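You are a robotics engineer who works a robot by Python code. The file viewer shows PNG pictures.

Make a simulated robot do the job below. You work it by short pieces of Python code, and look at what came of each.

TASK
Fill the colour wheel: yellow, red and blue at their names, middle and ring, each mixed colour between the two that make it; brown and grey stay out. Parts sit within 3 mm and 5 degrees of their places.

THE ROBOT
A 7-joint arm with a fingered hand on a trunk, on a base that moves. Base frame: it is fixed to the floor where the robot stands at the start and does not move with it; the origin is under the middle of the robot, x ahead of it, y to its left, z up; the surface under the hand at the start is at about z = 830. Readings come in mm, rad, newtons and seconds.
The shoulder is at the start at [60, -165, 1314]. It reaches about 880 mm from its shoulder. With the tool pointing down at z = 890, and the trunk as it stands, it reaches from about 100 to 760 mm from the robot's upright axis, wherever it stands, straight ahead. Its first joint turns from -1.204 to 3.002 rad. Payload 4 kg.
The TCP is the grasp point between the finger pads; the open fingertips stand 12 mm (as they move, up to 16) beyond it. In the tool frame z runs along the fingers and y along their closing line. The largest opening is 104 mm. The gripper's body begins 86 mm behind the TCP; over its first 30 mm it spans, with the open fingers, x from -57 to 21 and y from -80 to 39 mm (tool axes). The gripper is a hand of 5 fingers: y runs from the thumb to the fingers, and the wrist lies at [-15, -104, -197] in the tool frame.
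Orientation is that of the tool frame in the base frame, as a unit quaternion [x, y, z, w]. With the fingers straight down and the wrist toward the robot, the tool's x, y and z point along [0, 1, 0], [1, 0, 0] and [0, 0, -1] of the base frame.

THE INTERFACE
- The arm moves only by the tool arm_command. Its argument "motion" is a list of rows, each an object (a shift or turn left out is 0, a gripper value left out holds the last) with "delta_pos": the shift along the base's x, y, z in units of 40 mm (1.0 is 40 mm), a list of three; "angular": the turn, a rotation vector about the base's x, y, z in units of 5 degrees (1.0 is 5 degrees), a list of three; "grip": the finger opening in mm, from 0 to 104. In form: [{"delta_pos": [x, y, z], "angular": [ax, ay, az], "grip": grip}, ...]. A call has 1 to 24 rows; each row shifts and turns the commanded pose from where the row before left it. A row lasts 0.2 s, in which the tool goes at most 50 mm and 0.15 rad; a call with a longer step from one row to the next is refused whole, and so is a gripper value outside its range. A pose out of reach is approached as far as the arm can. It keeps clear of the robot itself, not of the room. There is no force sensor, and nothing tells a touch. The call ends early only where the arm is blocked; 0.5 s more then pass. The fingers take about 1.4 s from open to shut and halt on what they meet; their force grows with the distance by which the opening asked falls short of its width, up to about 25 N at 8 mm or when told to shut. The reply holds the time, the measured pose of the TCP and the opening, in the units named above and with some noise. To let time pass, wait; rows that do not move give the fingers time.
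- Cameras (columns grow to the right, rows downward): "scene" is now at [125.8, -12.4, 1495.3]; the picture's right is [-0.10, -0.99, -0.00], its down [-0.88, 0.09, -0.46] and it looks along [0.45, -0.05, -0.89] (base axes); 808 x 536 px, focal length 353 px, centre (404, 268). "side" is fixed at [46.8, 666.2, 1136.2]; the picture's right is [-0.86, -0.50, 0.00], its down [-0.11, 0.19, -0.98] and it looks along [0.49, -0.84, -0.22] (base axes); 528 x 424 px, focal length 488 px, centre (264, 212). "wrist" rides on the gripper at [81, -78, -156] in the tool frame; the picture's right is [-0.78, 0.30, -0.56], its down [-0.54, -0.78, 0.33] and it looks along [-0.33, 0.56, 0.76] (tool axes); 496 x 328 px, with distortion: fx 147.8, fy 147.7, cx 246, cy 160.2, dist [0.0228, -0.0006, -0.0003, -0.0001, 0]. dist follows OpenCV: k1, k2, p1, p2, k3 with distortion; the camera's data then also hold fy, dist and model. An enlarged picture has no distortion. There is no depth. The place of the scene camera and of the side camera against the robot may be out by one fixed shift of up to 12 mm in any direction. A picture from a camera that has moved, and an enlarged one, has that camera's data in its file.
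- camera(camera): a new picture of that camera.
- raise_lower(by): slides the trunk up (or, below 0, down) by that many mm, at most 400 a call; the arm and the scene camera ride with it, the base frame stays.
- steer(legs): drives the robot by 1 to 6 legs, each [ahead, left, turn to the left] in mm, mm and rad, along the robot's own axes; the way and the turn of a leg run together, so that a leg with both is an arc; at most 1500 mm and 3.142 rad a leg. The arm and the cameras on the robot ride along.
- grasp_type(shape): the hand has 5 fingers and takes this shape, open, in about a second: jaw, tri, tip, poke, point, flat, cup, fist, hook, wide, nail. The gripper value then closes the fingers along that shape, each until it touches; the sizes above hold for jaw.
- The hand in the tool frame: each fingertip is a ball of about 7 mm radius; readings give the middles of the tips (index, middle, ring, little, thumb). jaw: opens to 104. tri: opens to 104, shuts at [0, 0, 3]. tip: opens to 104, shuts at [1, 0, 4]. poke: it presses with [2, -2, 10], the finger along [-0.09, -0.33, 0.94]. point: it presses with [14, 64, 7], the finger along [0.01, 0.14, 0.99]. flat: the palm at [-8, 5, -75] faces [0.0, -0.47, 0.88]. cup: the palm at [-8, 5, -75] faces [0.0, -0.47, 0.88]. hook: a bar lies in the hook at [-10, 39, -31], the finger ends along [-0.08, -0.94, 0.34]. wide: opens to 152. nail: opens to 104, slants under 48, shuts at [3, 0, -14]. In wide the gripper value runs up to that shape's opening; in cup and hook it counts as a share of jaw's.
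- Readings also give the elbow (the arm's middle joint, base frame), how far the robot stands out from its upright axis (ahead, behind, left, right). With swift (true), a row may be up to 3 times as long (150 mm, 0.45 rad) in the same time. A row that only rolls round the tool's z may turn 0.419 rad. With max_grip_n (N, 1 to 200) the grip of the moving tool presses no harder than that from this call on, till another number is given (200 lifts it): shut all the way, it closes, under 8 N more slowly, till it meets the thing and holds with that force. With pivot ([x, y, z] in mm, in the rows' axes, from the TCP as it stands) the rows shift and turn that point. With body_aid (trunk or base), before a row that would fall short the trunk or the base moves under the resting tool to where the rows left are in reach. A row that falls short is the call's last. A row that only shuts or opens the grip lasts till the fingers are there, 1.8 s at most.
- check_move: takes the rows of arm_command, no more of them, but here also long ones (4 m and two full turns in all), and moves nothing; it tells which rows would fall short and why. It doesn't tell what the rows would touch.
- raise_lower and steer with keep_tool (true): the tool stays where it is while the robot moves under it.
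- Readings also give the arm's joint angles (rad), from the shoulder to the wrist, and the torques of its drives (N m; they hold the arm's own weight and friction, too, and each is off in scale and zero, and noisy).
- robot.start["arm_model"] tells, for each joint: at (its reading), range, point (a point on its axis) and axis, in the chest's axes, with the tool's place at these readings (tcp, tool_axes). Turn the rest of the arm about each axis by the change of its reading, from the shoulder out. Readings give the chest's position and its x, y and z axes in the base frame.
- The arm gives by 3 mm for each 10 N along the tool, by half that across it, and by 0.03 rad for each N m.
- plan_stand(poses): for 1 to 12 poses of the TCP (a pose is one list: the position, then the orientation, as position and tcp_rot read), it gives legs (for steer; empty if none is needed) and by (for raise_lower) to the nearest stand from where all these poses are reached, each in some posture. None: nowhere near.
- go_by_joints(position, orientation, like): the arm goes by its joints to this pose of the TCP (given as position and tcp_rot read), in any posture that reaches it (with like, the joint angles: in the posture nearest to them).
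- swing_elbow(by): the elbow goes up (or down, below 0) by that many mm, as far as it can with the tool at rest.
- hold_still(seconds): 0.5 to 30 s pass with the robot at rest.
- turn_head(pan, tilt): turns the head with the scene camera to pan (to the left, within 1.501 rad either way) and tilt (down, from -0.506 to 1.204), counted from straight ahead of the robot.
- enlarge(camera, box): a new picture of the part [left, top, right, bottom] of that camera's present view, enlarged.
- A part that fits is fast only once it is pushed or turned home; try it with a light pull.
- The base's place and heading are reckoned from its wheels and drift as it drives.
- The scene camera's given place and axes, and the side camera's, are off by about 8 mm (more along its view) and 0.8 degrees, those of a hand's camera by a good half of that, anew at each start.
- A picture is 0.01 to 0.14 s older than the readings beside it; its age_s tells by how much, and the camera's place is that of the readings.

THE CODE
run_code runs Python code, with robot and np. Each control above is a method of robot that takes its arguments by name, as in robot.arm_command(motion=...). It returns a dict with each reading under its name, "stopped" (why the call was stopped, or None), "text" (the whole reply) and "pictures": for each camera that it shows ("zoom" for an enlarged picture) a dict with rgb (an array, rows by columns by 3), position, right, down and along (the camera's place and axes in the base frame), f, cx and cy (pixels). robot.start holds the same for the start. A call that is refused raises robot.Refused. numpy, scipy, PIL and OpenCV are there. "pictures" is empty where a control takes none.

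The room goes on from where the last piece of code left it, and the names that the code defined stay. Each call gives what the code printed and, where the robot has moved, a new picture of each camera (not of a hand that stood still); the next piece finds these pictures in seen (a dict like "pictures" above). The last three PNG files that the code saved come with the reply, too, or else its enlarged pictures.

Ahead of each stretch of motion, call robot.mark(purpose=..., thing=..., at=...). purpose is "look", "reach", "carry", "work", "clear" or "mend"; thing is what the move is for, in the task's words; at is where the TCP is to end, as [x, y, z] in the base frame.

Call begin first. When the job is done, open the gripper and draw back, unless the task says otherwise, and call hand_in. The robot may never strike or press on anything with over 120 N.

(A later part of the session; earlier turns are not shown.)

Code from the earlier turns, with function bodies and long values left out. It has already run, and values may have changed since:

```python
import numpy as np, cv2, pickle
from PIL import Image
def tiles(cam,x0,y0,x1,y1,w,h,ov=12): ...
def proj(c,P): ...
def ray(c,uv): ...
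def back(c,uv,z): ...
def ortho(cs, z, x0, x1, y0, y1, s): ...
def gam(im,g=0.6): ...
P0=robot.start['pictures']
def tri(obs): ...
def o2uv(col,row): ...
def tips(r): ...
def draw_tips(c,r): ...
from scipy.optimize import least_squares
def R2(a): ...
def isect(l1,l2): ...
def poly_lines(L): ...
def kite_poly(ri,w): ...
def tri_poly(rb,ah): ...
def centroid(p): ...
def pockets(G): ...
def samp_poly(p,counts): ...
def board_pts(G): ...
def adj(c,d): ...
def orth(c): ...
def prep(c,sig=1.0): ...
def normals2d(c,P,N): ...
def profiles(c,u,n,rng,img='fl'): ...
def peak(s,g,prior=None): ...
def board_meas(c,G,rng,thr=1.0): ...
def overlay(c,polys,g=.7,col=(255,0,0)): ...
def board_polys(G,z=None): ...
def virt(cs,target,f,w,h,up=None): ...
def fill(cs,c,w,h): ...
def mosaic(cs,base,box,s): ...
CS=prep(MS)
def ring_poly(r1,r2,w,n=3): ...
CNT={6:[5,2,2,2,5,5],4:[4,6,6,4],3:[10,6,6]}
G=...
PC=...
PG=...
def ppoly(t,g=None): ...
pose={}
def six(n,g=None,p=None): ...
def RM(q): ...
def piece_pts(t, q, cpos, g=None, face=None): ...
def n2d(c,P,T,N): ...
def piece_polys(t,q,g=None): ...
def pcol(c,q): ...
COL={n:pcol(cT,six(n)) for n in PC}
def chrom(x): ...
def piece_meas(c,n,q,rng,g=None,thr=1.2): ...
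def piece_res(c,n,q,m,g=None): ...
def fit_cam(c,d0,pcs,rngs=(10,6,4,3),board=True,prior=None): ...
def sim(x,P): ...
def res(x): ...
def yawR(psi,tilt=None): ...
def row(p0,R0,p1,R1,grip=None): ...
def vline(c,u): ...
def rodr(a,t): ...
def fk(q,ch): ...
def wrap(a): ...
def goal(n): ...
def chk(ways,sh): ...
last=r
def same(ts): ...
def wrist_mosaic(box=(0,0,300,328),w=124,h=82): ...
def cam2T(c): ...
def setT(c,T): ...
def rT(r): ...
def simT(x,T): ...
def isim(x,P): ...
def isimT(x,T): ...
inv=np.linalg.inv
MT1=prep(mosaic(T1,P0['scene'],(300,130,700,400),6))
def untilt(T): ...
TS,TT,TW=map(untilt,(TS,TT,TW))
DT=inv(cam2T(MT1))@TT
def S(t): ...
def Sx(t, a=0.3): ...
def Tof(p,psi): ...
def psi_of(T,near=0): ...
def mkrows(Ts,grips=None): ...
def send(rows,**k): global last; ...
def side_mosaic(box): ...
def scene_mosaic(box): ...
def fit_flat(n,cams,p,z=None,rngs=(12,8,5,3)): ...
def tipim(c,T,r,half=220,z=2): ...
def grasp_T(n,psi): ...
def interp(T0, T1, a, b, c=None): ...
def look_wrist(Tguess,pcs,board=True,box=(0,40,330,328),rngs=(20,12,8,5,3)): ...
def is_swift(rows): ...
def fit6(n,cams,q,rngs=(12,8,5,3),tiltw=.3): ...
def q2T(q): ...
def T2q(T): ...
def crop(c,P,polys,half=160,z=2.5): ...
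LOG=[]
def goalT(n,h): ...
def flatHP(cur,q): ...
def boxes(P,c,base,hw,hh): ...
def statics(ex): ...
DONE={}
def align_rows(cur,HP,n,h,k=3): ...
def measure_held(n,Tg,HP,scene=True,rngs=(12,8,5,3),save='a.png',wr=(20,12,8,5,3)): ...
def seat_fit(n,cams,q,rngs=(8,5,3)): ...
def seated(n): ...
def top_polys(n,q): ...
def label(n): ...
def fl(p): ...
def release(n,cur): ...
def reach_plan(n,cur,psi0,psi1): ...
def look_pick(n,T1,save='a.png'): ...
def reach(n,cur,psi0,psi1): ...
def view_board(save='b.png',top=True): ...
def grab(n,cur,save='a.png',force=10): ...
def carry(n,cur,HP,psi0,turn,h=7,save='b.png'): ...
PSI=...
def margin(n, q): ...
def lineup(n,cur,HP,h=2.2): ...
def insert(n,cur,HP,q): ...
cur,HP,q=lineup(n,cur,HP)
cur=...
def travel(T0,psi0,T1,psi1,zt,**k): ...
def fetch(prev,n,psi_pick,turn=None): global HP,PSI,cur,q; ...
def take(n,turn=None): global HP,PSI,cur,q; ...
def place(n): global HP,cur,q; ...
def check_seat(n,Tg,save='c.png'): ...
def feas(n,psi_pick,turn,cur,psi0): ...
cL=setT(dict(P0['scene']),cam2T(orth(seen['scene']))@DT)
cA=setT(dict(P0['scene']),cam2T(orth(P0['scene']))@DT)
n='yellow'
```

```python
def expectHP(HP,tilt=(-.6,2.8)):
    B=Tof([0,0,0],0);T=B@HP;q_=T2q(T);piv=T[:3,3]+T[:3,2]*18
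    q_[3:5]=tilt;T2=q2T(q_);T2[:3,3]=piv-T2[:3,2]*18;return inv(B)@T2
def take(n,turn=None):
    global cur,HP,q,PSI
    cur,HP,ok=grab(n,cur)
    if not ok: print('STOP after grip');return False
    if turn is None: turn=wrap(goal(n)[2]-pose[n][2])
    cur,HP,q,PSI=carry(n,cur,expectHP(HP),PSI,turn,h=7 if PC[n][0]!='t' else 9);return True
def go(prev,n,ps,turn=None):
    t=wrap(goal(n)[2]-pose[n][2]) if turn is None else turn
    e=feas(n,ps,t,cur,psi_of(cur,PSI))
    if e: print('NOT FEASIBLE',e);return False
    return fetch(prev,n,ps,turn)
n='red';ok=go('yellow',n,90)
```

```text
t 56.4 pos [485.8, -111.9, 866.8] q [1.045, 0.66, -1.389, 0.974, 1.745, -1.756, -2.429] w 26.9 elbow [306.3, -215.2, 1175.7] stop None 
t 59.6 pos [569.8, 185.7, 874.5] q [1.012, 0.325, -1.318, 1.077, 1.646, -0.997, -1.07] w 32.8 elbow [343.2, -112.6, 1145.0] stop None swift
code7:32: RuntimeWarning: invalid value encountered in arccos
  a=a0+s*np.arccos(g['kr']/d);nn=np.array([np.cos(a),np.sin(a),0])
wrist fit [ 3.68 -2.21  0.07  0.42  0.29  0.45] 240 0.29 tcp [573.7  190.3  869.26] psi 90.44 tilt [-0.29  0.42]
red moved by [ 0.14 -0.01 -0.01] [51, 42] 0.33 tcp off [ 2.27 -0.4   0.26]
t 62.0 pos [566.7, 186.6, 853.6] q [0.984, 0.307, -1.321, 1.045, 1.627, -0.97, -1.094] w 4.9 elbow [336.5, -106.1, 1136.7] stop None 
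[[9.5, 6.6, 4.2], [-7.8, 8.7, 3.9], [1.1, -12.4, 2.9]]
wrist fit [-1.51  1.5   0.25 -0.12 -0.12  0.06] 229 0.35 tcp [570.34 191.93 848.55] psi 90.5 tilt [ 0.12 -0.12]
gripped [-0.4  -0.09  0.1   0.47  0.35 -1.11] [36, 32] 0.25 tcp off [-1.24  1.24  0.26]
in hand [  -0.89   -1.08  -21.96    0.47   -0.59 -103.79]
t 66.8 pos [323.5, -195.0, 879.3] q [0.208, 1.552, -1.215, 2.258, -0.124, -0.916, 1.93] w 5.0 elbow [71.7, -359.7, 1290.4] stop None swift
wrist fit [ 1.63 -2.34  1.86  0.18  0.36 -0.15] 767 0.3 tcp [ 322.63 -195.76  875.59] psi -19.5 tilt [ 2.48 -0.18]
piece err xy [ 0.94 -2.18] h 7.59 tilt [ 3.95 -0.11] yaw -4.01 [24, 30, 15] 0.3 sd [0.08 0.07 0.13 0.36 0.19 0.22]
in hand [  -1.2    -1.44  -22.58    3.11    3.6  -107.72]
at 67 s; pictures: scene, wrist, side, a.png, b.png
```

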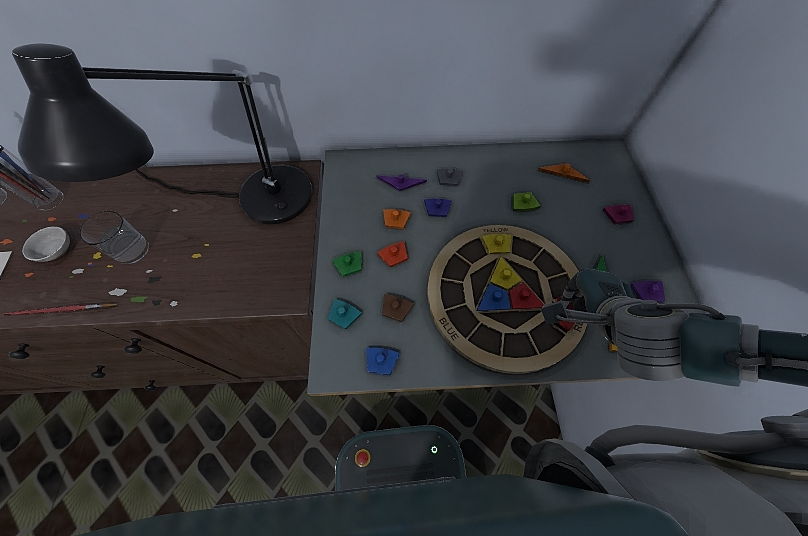

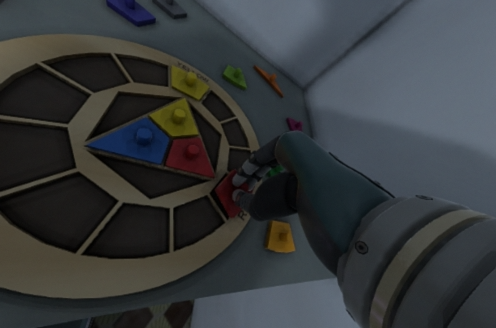

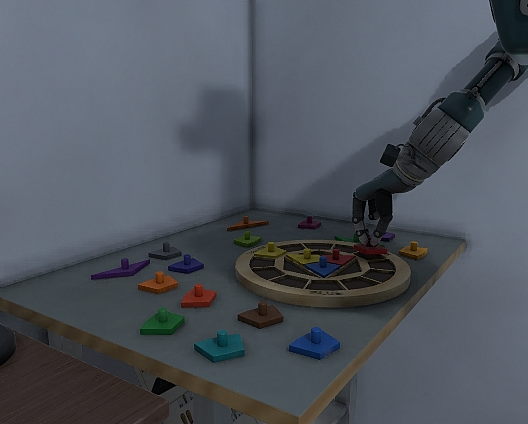

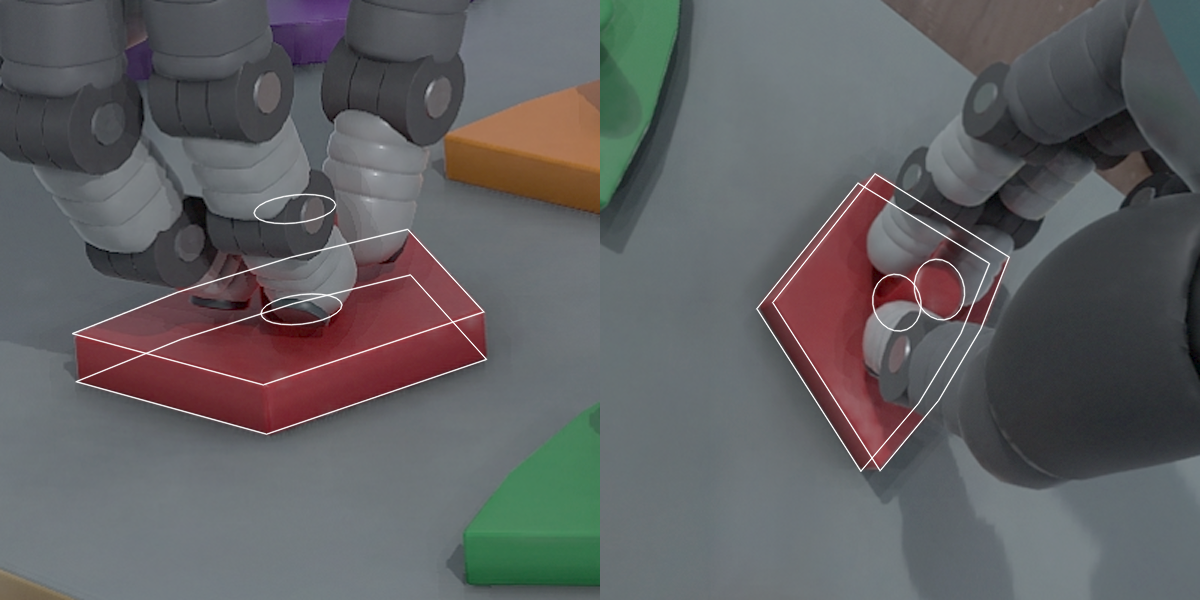

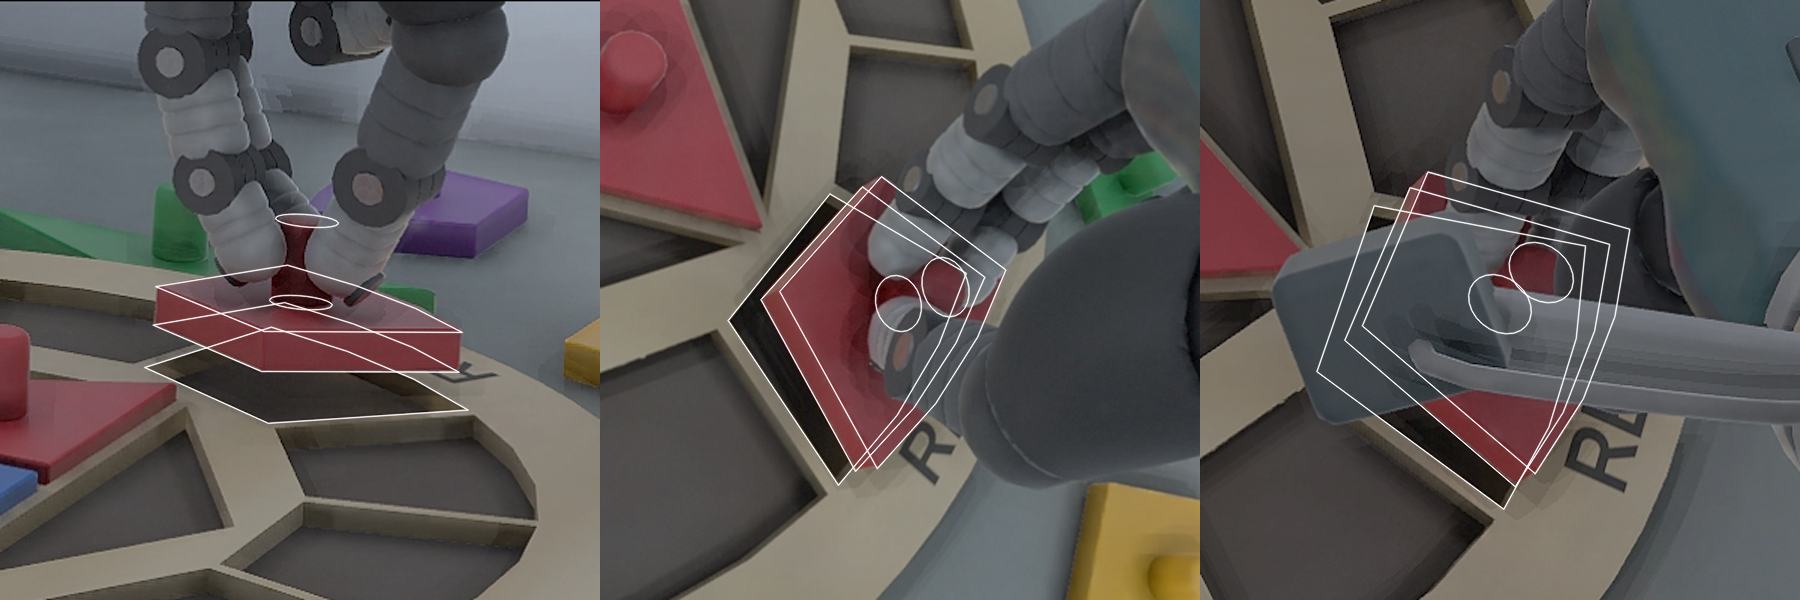

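```python
import warnings;warnings.filterwarnings('ignore')
print(last['stands out'],last['robot x, y, heading'])
ok=place(n);print(last['stands out'])
```

```text
[367.0, 240.0, 240.0, 577.0] [-3.5, 144.1, 0.001]
t 67.8 pos [322.5, -189.1, 873.5] q [0.199, 1.508, -1.222, 2.253, -0.168, -0.965, 1.85] w 3.7 elbow [73.6, -361.6, 1275.2] stop None 
wrist fit [ 1.44  1.14 -1.23  0.12 -0.13 -0.25] 707 0.27 tcp [ 322.85 -190.79  868.75] psi -15.55 tilt [ 2.76 -3.84]
piece err xy [0.06 0.92] h 0.2 tilt [-1.09  0.21] yaw 0.68 [27, 32, 12] 0.26 sd [0.08 0.06 0.14 0.34 0.25 0.26]
in hand [  -2.39   -2.06  -23.21    1.85    3.6  -106.76]
margin 0.04
t 68.7 pos [321.0, -190.5, 870.0] q [0.194, 1.51, -1.225, 2.241, -0.176, -0.942, 1.878] w 3.7 elbow [73.0, -355.9, 1277.0] stop None 
wrist fit [-0.42  0.04  1.49 -0.02  0.15  0.14] 565 0.2 tcp [ 322.16 -192.05  865.07] psi -16.16 tilt [ 2.79 -2.8 ]
tcp off [-0.57  0.12  1.37]
[367.0, 240.0, 240.0, 577.0]
at 69 s; pictures: scene, wrist, side, a.png, c.png
```

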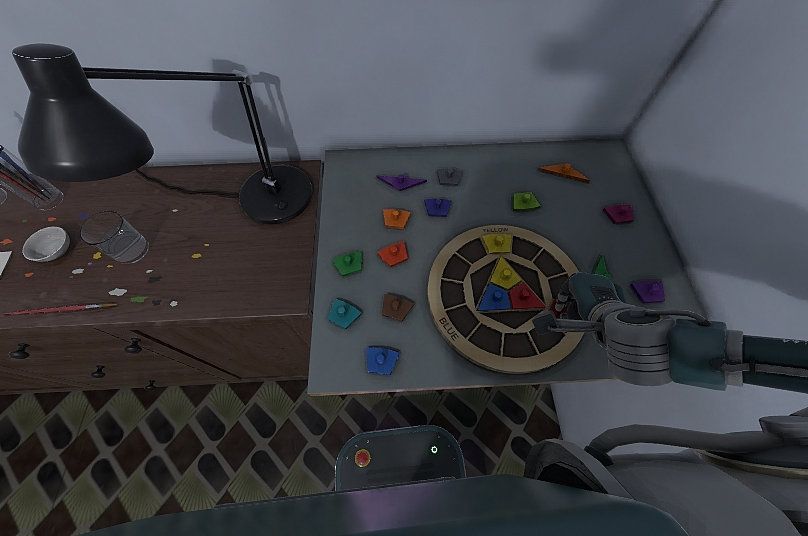

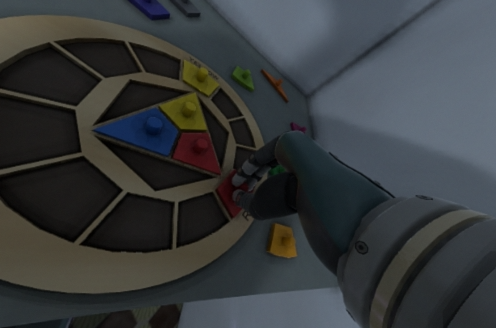

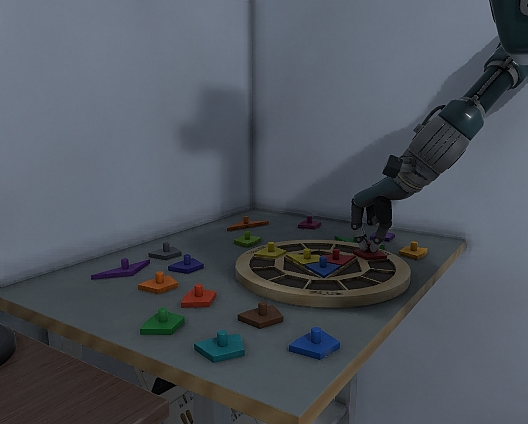

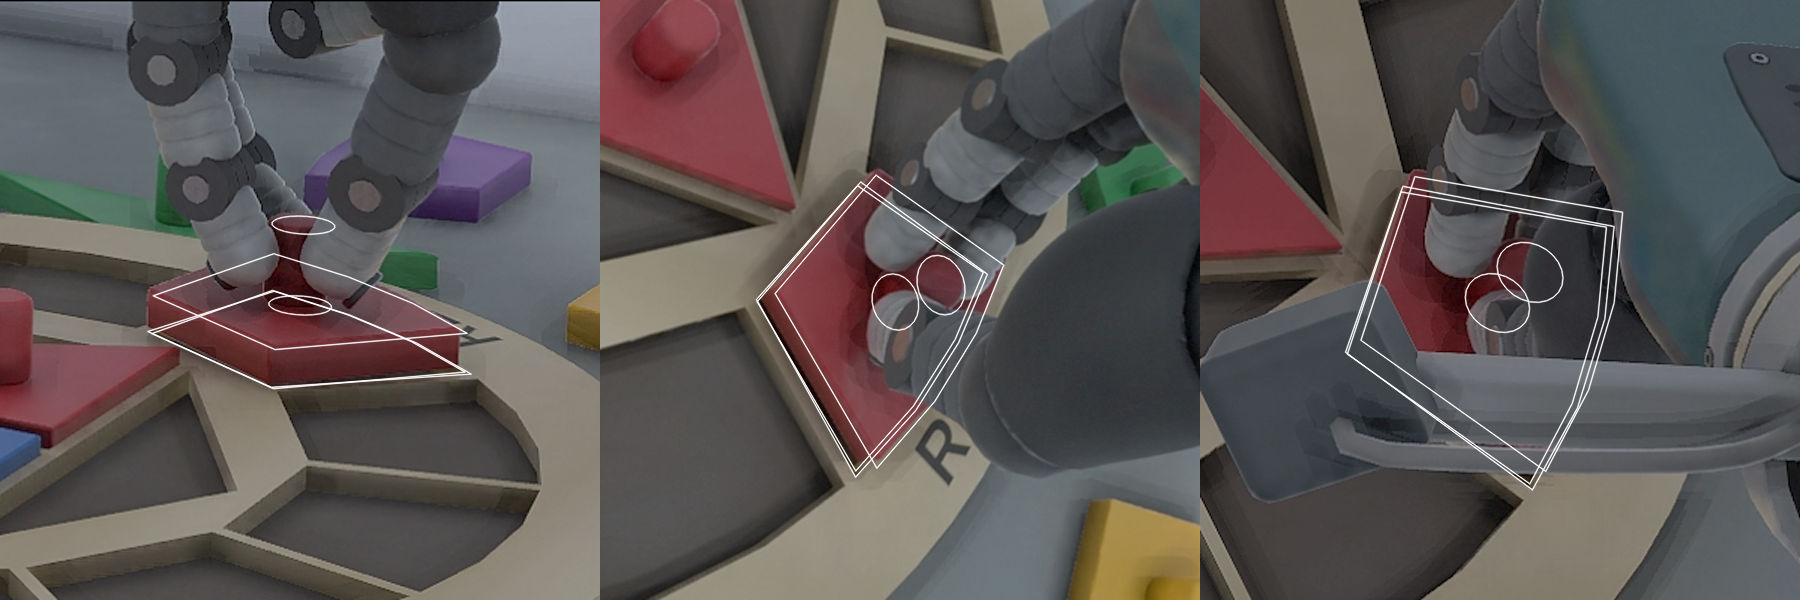

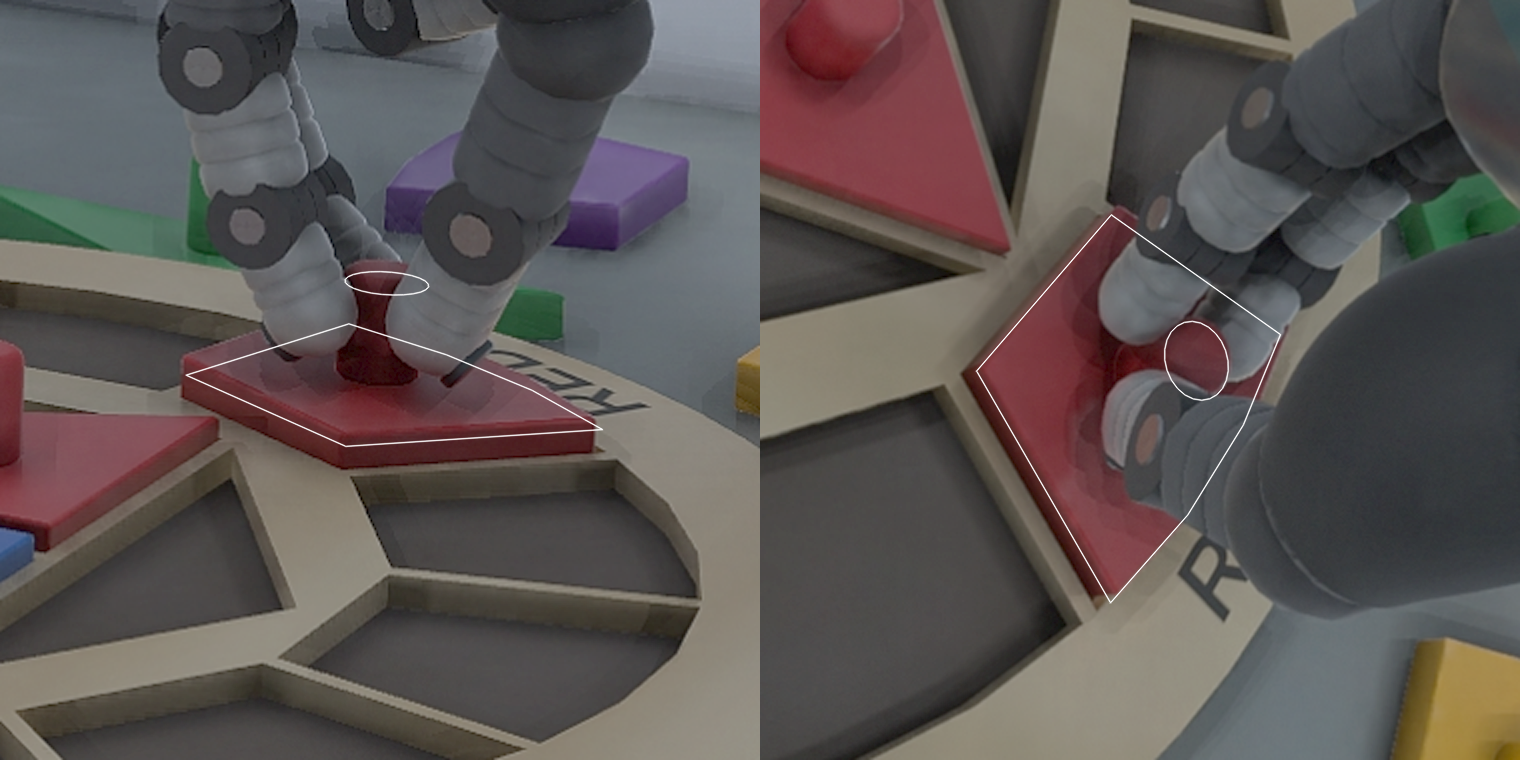

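```python
def piece_pts(t,q,cpos,g=None,face=None):
    g=g or PG;pp=ppoly(t,g);P,N=samp_poly(pp,[k*2 for k in CNT[len(pp)]]);M=RM(q);cl=(cpos-q[:3])@M
    if face is None:
        E=np.roll(pp,-1,0)-pp;fe=((cl[:2]-pp)*np.stack([E[:,1],-E[:,0]],1)).sum(1)>0
        face=(((cl[:2]-P)*N).sum(1)>0,np.where(fe!=np.roll(fe,1))[0])
    fc,vs=face
    P3=np.c_[P,np.where(fc,0,g['th'])];N3=np.c_[N,0*N[:,0]];T3=np.cross([0,0,1],N3)
    d=max(np.hypot(*cl[:2]),g['kr']*1.01);a0=np.arctan2(cl[1],cl[0]);K=[];KN=[];KT=[]
    for s in(-1,1):
        a=a0+s*np.arccos(g['kr']/d);nn=np.array([np.cos(a),np.sin(a),0])
        for h in np.linspace(3,14.5,6): K.append(nn*g['kr']+[0,0,g['th']+h]);KN.append(nn);KT.append([0,0,1])
    if d>1.5*abs(cl[2]):   # upright corner edges, seen from the side
        for v in vs:
            w=cl[:2]-pp[v];nn=np.array([w[1],-w[0]])/np.linalg.norm(w);nn*=np.sign(nn@pp[v])
            for h in np.linspace(4.2,7,6): K.append(np.r_[pp[v]-nn*VB[t],h]);KN.append(np.r_[nn,0]);KT.append([0,0,1])
    P3=np.vstack([P3,K]);N3=np.vstack([N3,KN]);T3=np.vstack([T3,KT])
    return P3@M.T+q[:3],T3@M.T,N3@M.T,face
VB=dict(r=.15,k=.2,t=.4)
def piece_meas(c,n,q,rng,g=None,thr=1.0,knob=True,hide=None):
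    P,T,N,face=piece_pts(PC[n][0],q,c['position'],g);u,nn=n2d(c,P,T,N);s,pr=profiles(c,u,nn,rng+4)
    gr=np.linalg.norm(np.gradient(pr,axis=1),axis=2)*2
    ch=lambda x:x/(x.sum(-1,keepdims=True)+3)-1/3
    col=ch(COL[n]);sat=np.linalg.norm(col);cp=ch(pr);al=cp@col/sat**2;ac=np.linalg.norm(cp-al[...,None]*col,axis=2)/sat
    dist=np.hypot(np.clip(1-al,0,None),ac*1.2)
    if n!='grey':
        k=6;ins=np.roll(dist,k,1);outs=np.roll(dist,-k,1)
        gr=gr*np.clip((outs-ins)/.3,0,1)*(ins<.62)
    s=s[8:-8];gr=gr[:,8:-8]
    d,st,ok=peak(s,gr,rng*.8);h,w=c['rgb'].shape[:2]
    ok&=(st>thr)&(u[:,0]>rng)&(u[:,1]>rng)&(u[:,0]<w-rng)&(u[:,1]<h-rng)
    m=len(face[0])
    if not knob: ok[m:m+12]=False
    if hide is not None: ok&=P[:,2]>hide
    return np.where(ok)[0],(u+nn*d[:,None])[ok],nn[ok],face
def fit6(n,cams,q,rngs=(12,8,5,3),tiltw=.3,hide=None):
    q=np.array(q,float);q0=q.copy()
    for rng in rngs:
        ms=[piece_meas(c,n,q,rng,knob=False,hide=hide) for c in cams]
        fun=lambda q:np.r_[np.concatenate([piece_res(c,n,q,m) for c,m in zip(cams,ms)]),(q-q0)*np.array([.1,.1,.1,tiltw,tiltw,.05])]
        f=least_squares(fun,q,loss='soft_l1' if rng>=8 else 'cauchy',f_scale=max(.7,rng/4));q=f.x
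    sd=np.sqrt(np.diag(np.linalg.pinv(f.jac.T@f.jac)))*.5
    return q,[len(m[0]) for m in ms],round(float(np.median(abs(f.fun))),2),sd
def crop_pts(c,n,q,hide=None,half=150,z=2):
    im=crop(c,q[:3]+[0,0,10],piece_polys(PC[n][0],q)[:2],half,z);u0=proj(c,q[:3]+[0,0,10]).astype(int);o=np.maximum(0,u0-half)
    for u in piece_meas(c,n,q,3,knob=False,hide=hide)[1]: cv2.circle(im,tuple(int(v) for v in (u-o)*z),2,(0,255,0),-1)
    return im
cw,cur=look_wrist(cur,{k:v for k,v in statics(n).items() if k not in DONE},rngs=(5,3))
q0=seated(n);cams=[side_mosaic(boxes(q0[:3]+[0,0,8],TS,P0['side'],44,35)),cw]
qq=q0+[1.5,0,2.5,0,-4,0]
q,nn,e,sd=fit6(n,cams,qq,(10,8,5,3),hide=G['zb']+1.5);print(q-q0,nn,e,sd,margin(n,q),piece_polys('r',q)[0][:,2]-G['zb'])
Image.fromarray(np.hstack([crop_pts(c,n,q,G['zb']+1.5,150,2.6) for c in cams])).save('a.png')
```

```text
wrist fit [-0.    0.01 -0.   -0.    0.   -0.  ] 600 0.22 tcp [ 322.16 -192.05  865.08] psi -16.16 tilt [ 2.79 -2.8 ]
[ 1.06 -0.12  2.33  1.39 -1.84 -0.69] [14, 5] 0.13 [0.13 0.25 0.2  0.49 0.34 0.34] -0.30497494686486776 [-1.97 -3.67 -3.52 -3.24 -2.84 -1.43]
at 69 s; pictures: a.png
```

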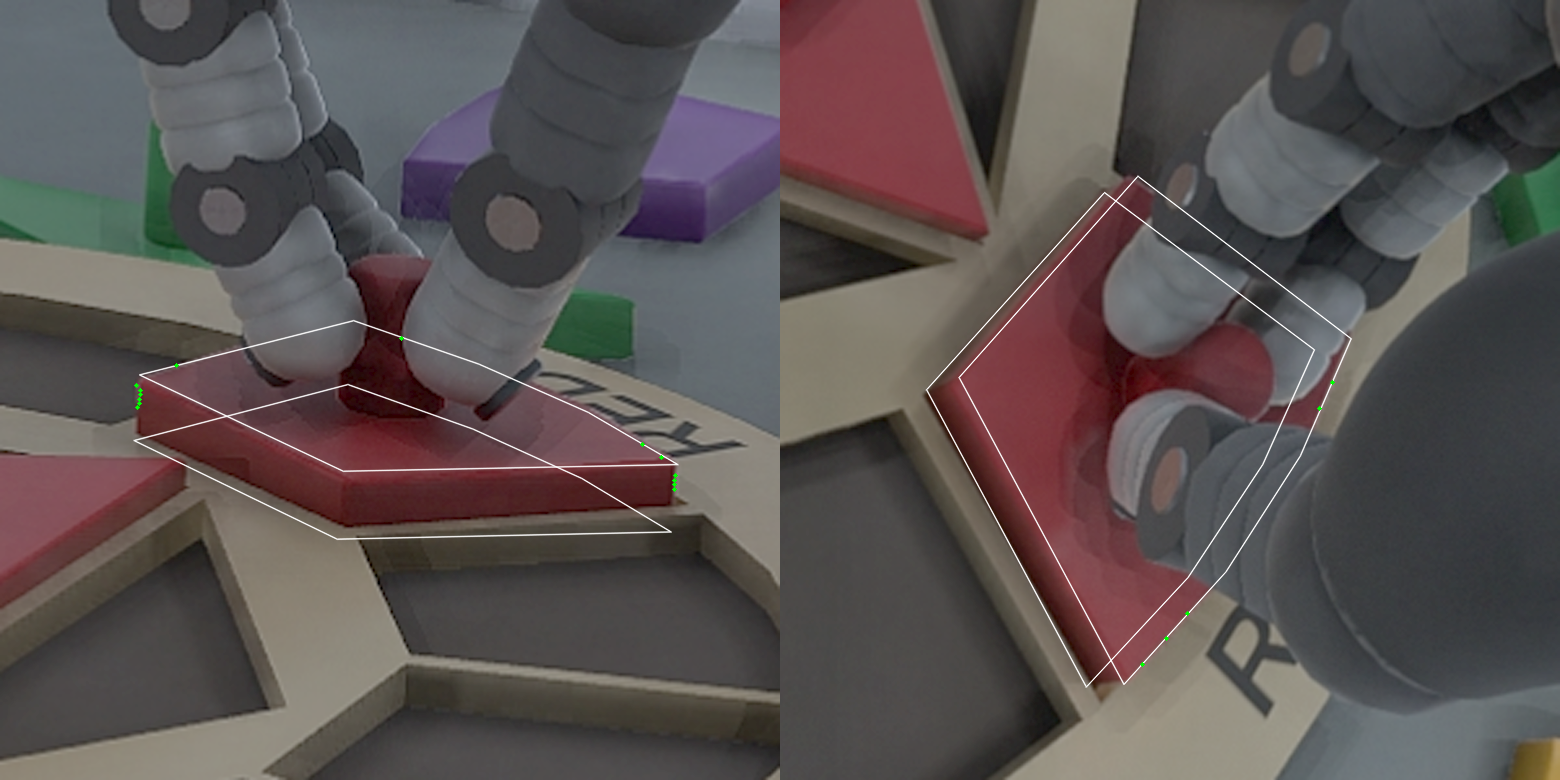

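```python
HP=inv(cur)@q2T(q);T1=goalT(n,-5.1)@inv(HP)
robot.mark(purpose='mend',thing=label(n),at=fl(T1[:3,3]))
send(mkrows([cur,interp(cur,T1,1,.3),T1]))
cur,_=check_seat(n,T1)
```

```text
t 69.3 pos [322.0, -190.8, 866.0] q [0.206, 1.494, -1.218, 2.239, -0.122, -0.963, 1.81] w 3.7 elbow [77.7, -359.4, 1269.9] stop None 
wrist fit [-0.11 -0.03  0.15  0.08 -0.12 -0.16] 588 0.21 tcp [ 321.68 -191.36  862.58] psi -15.55 tilt [ 1.11 -4.11]
tcp off [-0.09  0.02  0.12]
at 69 s; pictures: scene, wrist, side, c.png
```

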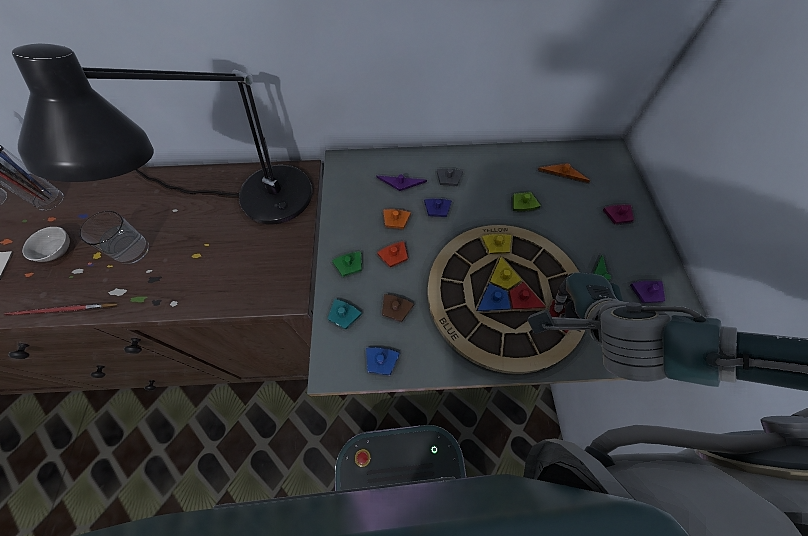

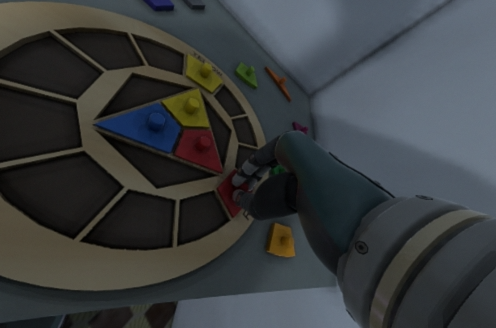

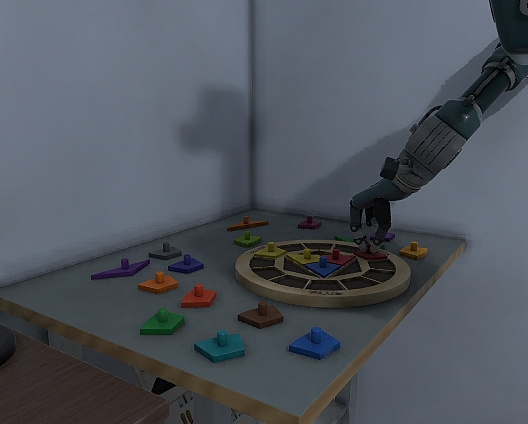

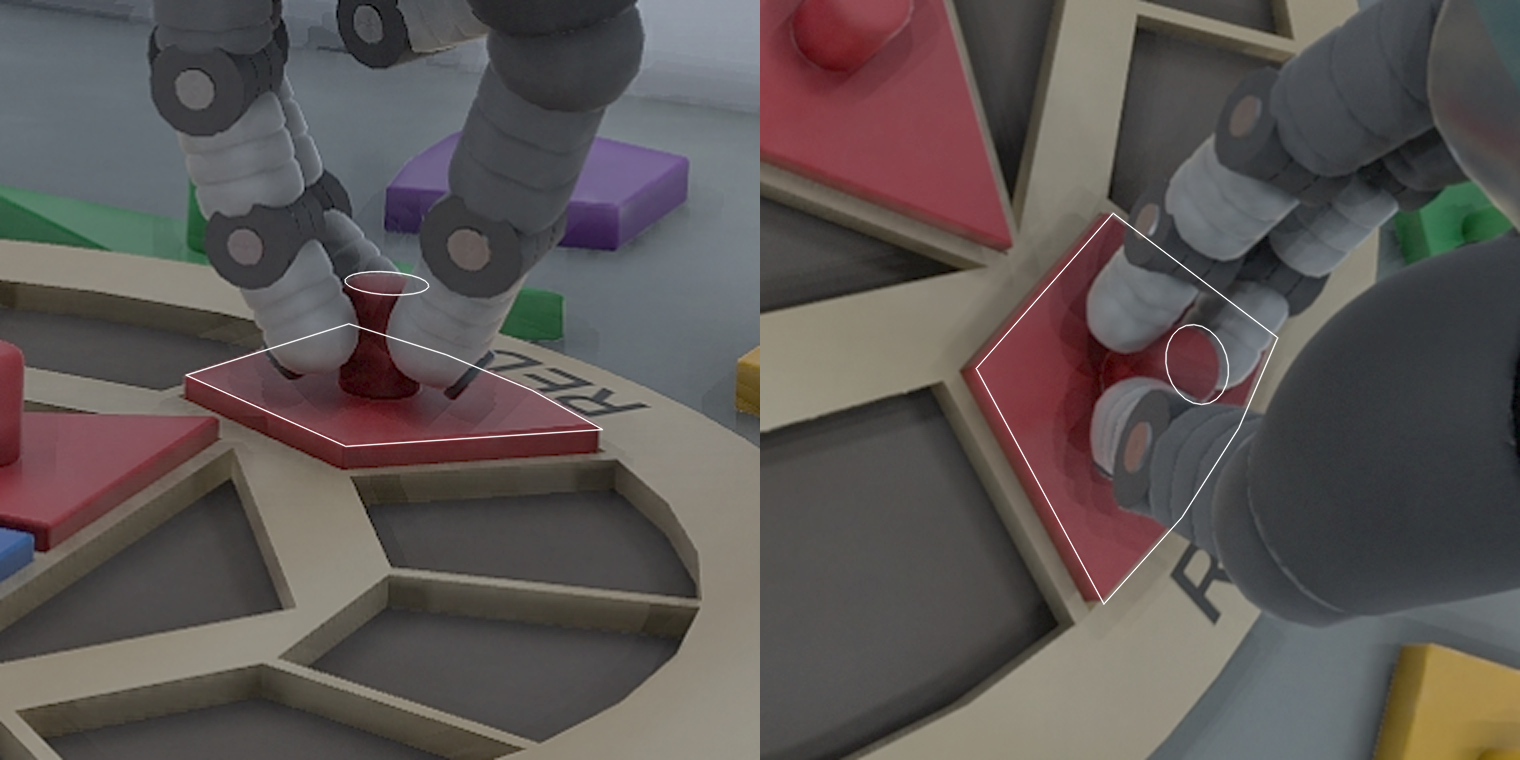

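```python
cS=setT(CS,TS);cT1=setT(MT1,TT)
for k in ('blue','green','orange','violet','red-violet','violet triangle','orange triangle','yellow-orange','yellow-green'):
    q_,nn,e,sd=fit6(k,[cS,cT1],six(k),(8,5,3));print(k,q_-six(k),nn,e)
def measure_held(n,Tg,HP,scene=True,rngs=(20,14,10,8,5,3,3),save='a.png',wr=(20,12,8,5,3)):
    global CAMS
    cw,cur=look_wrist(Tg,{k:v for k,v in statics(n).items() if k not in DONE},rngs=wr);LOG.append((cur.copy(),last))
    P=(cur@HP)[:3,3]
    cams=[side_mosaic(boxes(P+[0,0,5],TS,P0['side'],58 if PC[n][0]=='t' else 44,35)),cw]
    if scene:
        ct=scene_mosaic((420,215,600,385));d,nn,e=fit_cam(ct,np.zeros(6),{},(8,5,3))
        if nn>120 and abs(d[:3]).max()<4 and e<.25: cams.append(adj(ct,d))
        else: print('scene not used',d,nn,e)
    CAMS=cams;q,nn,e,sd=fit6(n,cams,T2q(cur@HP),rngs);g=goal(n)
    print('piece err xy',q[:2]-g[:2],'h',round(q[2]-G['zb'],2),'tilt',q[3:5],'yaw',round(wrap(q[5]-g[2]),2),nn,e,'sd',sd)
    HP=inv(cur)@q2T(q);print('in hand',T2q(Tof([0,0,0],0)@HP))
    hf=210 if PC[n][0]=='t' else 150
    Image.fromarray(np.hstack([crop_pts(c,n,q,None,hf,280/hf) for c in cams])).save(save)
    return cur,HP,q
def lineup(n,cur,HP,h=2.6):
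    rows,T1=align_rows(cur,HP,n,h);send(rows)
    cur,HP,q=measure_held(n,T1,HP,wr=(10,6,4,3),rngs=(10,8,5,3,3));print('margin',round(margin(n,q),2));return cur,HP,q
n='blue';ok=go('red',n,-15)
```

```text
blue [ 0.03 -0.01 -0.04 -0.03 -0.2   0.21] [51, 42] 0.26
green [ 0.14 -0.27 -0.14 -0.19  0.09 -0.23] [52, 42] 0.23
orange [-0.1   0.09  0.11 -0.08  0.12 -0.03] [52, 41] 0.16
violet [-0.31  0.14  0.06 -0.34  0.55  0.22] [51, 42] 0.28
red-violet [-0.03  0.03  0.06 -0.22  0.23  0.21] [52, 42] 0.18
violet triangle [ 0.14 -0.18 -0.16 -0.2  -0.27 -0.03] [53, 41] 0.15
orange triangle [ 0.18  0.03 -0.08 -0.03  0.13 -0.05] [54, 44] 0.19
yellow-orange [ 0.03 -0.02  0.   -0.17 -0.17 -0.12] [50, 42] 0.17
yellow-green [ 0.09 -0.15 -0.05 -0.26  0.03 -0.21] [51, 42] 0.16
t 70.9 pos [322.0, -190.9, 865.7] q [0.206, 1.494, -1.218, 2.238, -0.126, -0.963, 1.812] w 27.4 elbow [77.7, -359.4, 1269.9] stop None 
t 74.2 pos [274.9, 147.4, 872.9] q [0.295, 0.454, -1.456, 2.236, -0.318, -1.895, 1.604] w 34.4 elbow [155.2, -152.3, 1012.1] stop None 
wrist fit [-0.71  0.88 -2.42 -0.37 -0.22  0.36] 554 0.2 tcp [274.58 151.19 867.42] psi -14.64 tilt [ 0.22 -0.37]
blue moved by [0.01 0.01 0.12] [63, 45] 0.32 tcp off [ 0.53  0.18 -1.58]
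t 76.8 pos [274.8, 146.4, 853.8] q [0.276, 0.471, -1.452, 2.194, -0.318, -1.829, 1.628] w 4.8 elbow [147.7, -157.2, 1016.3] stop None 
[[8.6, 7.5, 3.9], [-9.8, 7.9, 4.4], [-0.8, -11.7, 3.1]]
wrist fit [ 0.65 -1.59  1.69  0.29  0.3   0.04] 534 0.2 tcp [273.92 150.28 849.21] psi -14.59 tilt [-0.3   0.29]
gripped [-0.25 -0.51  0.2  -0.72  1.87 -0.21] [42, 29] 0.35 tcp off [-0.13 -0.73  0.91]
in hand [  0.38  -0.2  -22.51  -1.37   1.26   0.24]
t 81.0 pos [329.3, -9.1, 881.4] q [1.141, 1.079, -1.817, 1.88, 1.969, -0.895, -1.574] w 4.3 elbow [217.4, -313.9, 1235.4] stop None swift
wrist fit [-1.01  0.56 -0.29  0.31  0.2  -0.11] 289 0.16 tcp [330.52  -7.69 875.03] psi 116.52 tilt [-1.99  2.54]
piece err xy [-1.52  1.17] h 7.24 tilt [0.84 0.45] yaw -1.05 [46, 27, 22] 0.3 sd [0.04 0.04 0.04 0.13 0.15 0.14]
in hand [ -0.32   0.25 -22.44  -0.62   2.21  -0.69]
at 81 s; pictures: scene, wrist, side, a.png, b.png
```

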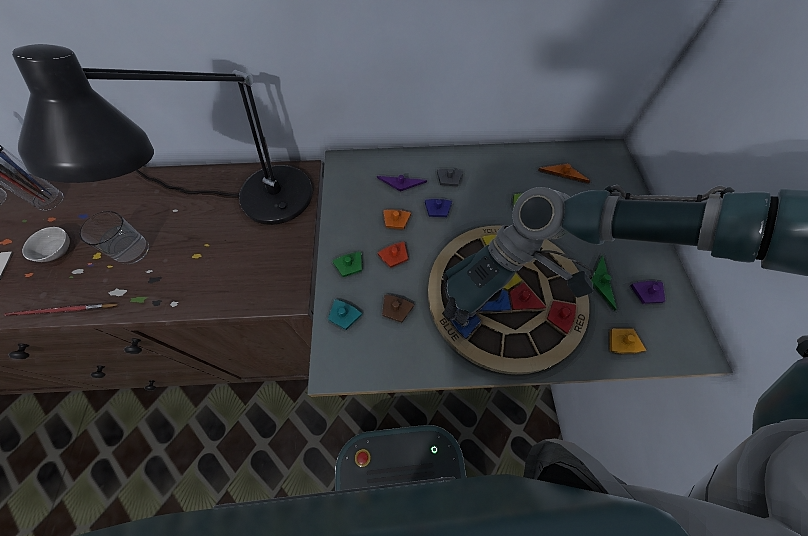

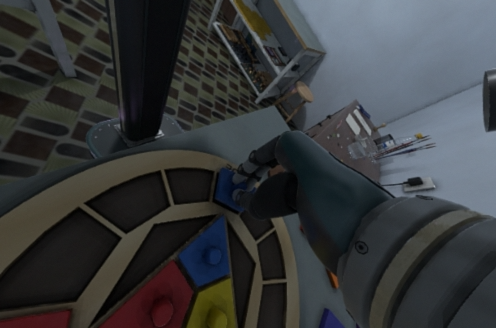

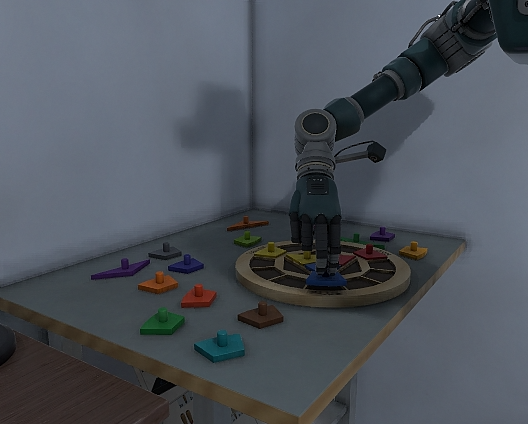

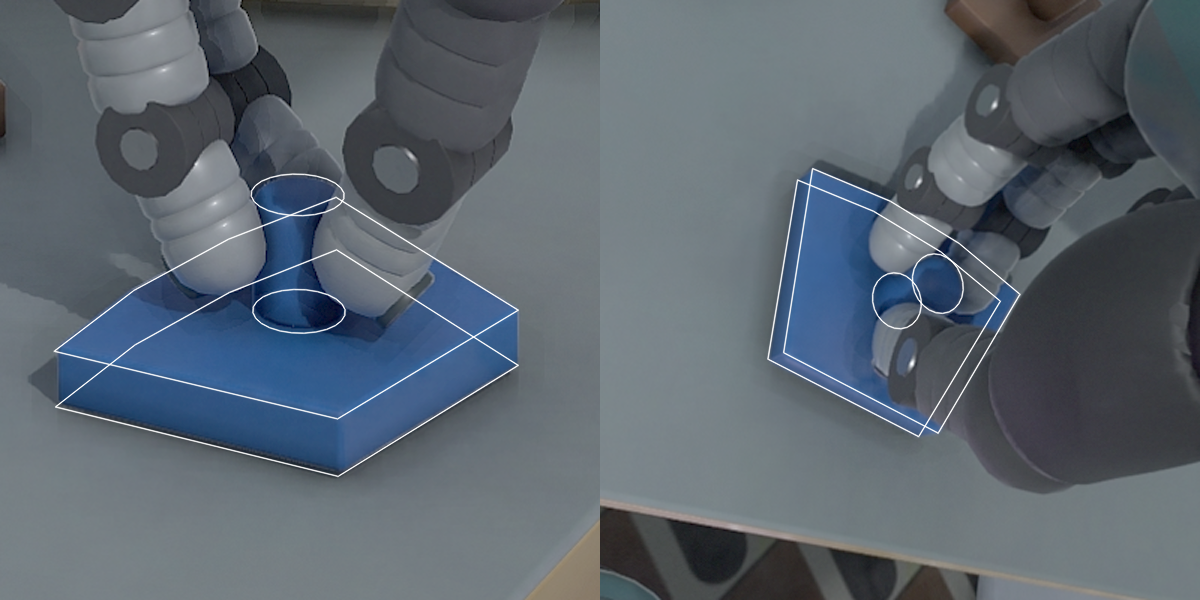

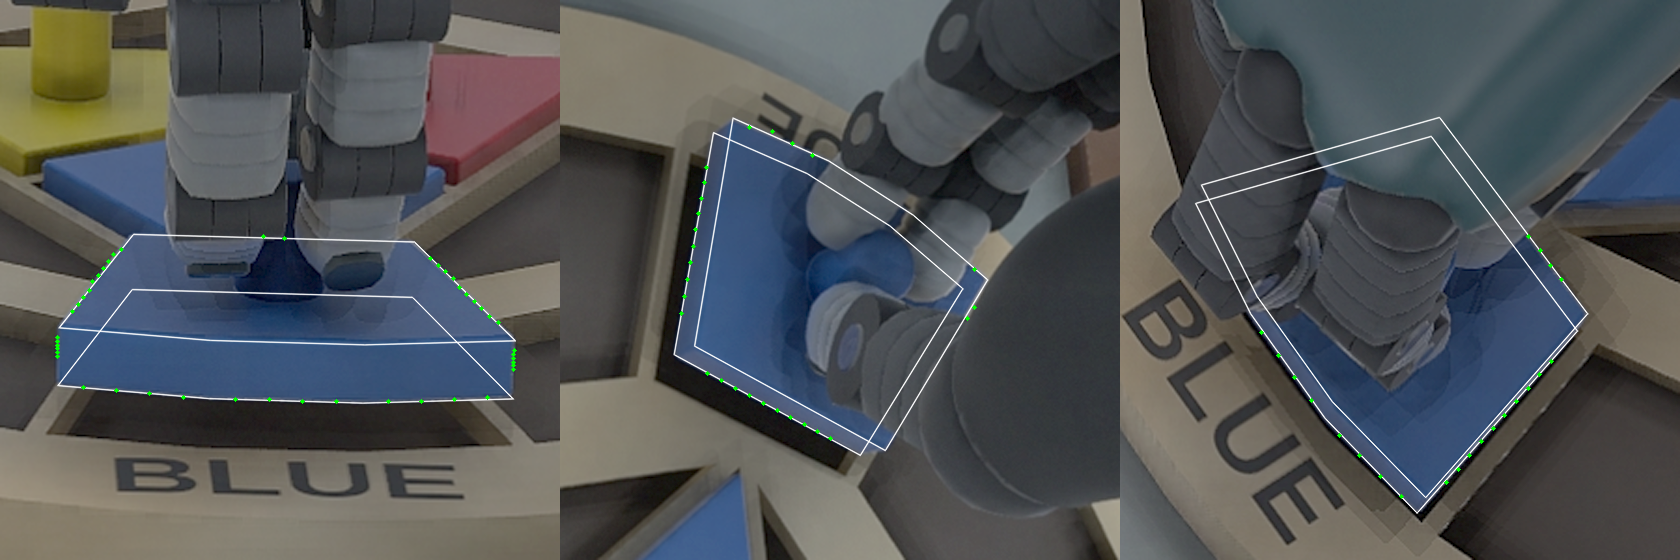

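```python
ok=place(n)
```

```text
t 82.0 pos [332.7, -10.7, 875.9] q [1.141, 1.065, -1.82, 1.866, 1.95, -0.901, -1.571] w 4.3 elbow [221.0, -309.9, 1234.7] stop None 
wrist fit [ 0.99 -0.1  -0.1  -0.1   0.14 -0.28] 265 0.16 tcp [333.01  -9.05 870.03] psi 117.28 tilt [-1.71  1.58]
piece err xy [ 1.04 -0.52] h 1.99 tilt [-0.39  0.24] yaw -0.1 [45, 27, 22] 0.23 sd [0.04 0.05 0.05 0.18 0.15 0.14]
in hand [ -0.26   0.27 -22.68  -0.4    2.43  -0.52]
margin -0.02
t 83.3 pos [331.8, -9.2, 868.4] q [1.122, 1.061, -1.82, 1.861, 1.944, -0.885, -1.59] w 5.4 elbow [224.4, -313.4, 1232.9] stop None 
wrist fit [-1.43  0.37  0.01 -0.04 -0.23  0.2 ] 252 0.13 tcp [330.7   -8.32 863.19] psi 117.6 tilt [-1.25  1.92]
tcp off [-1.19  0.36  0.05]
at 83 s; pictures: scene, wrist, side, a.png, c.png
```

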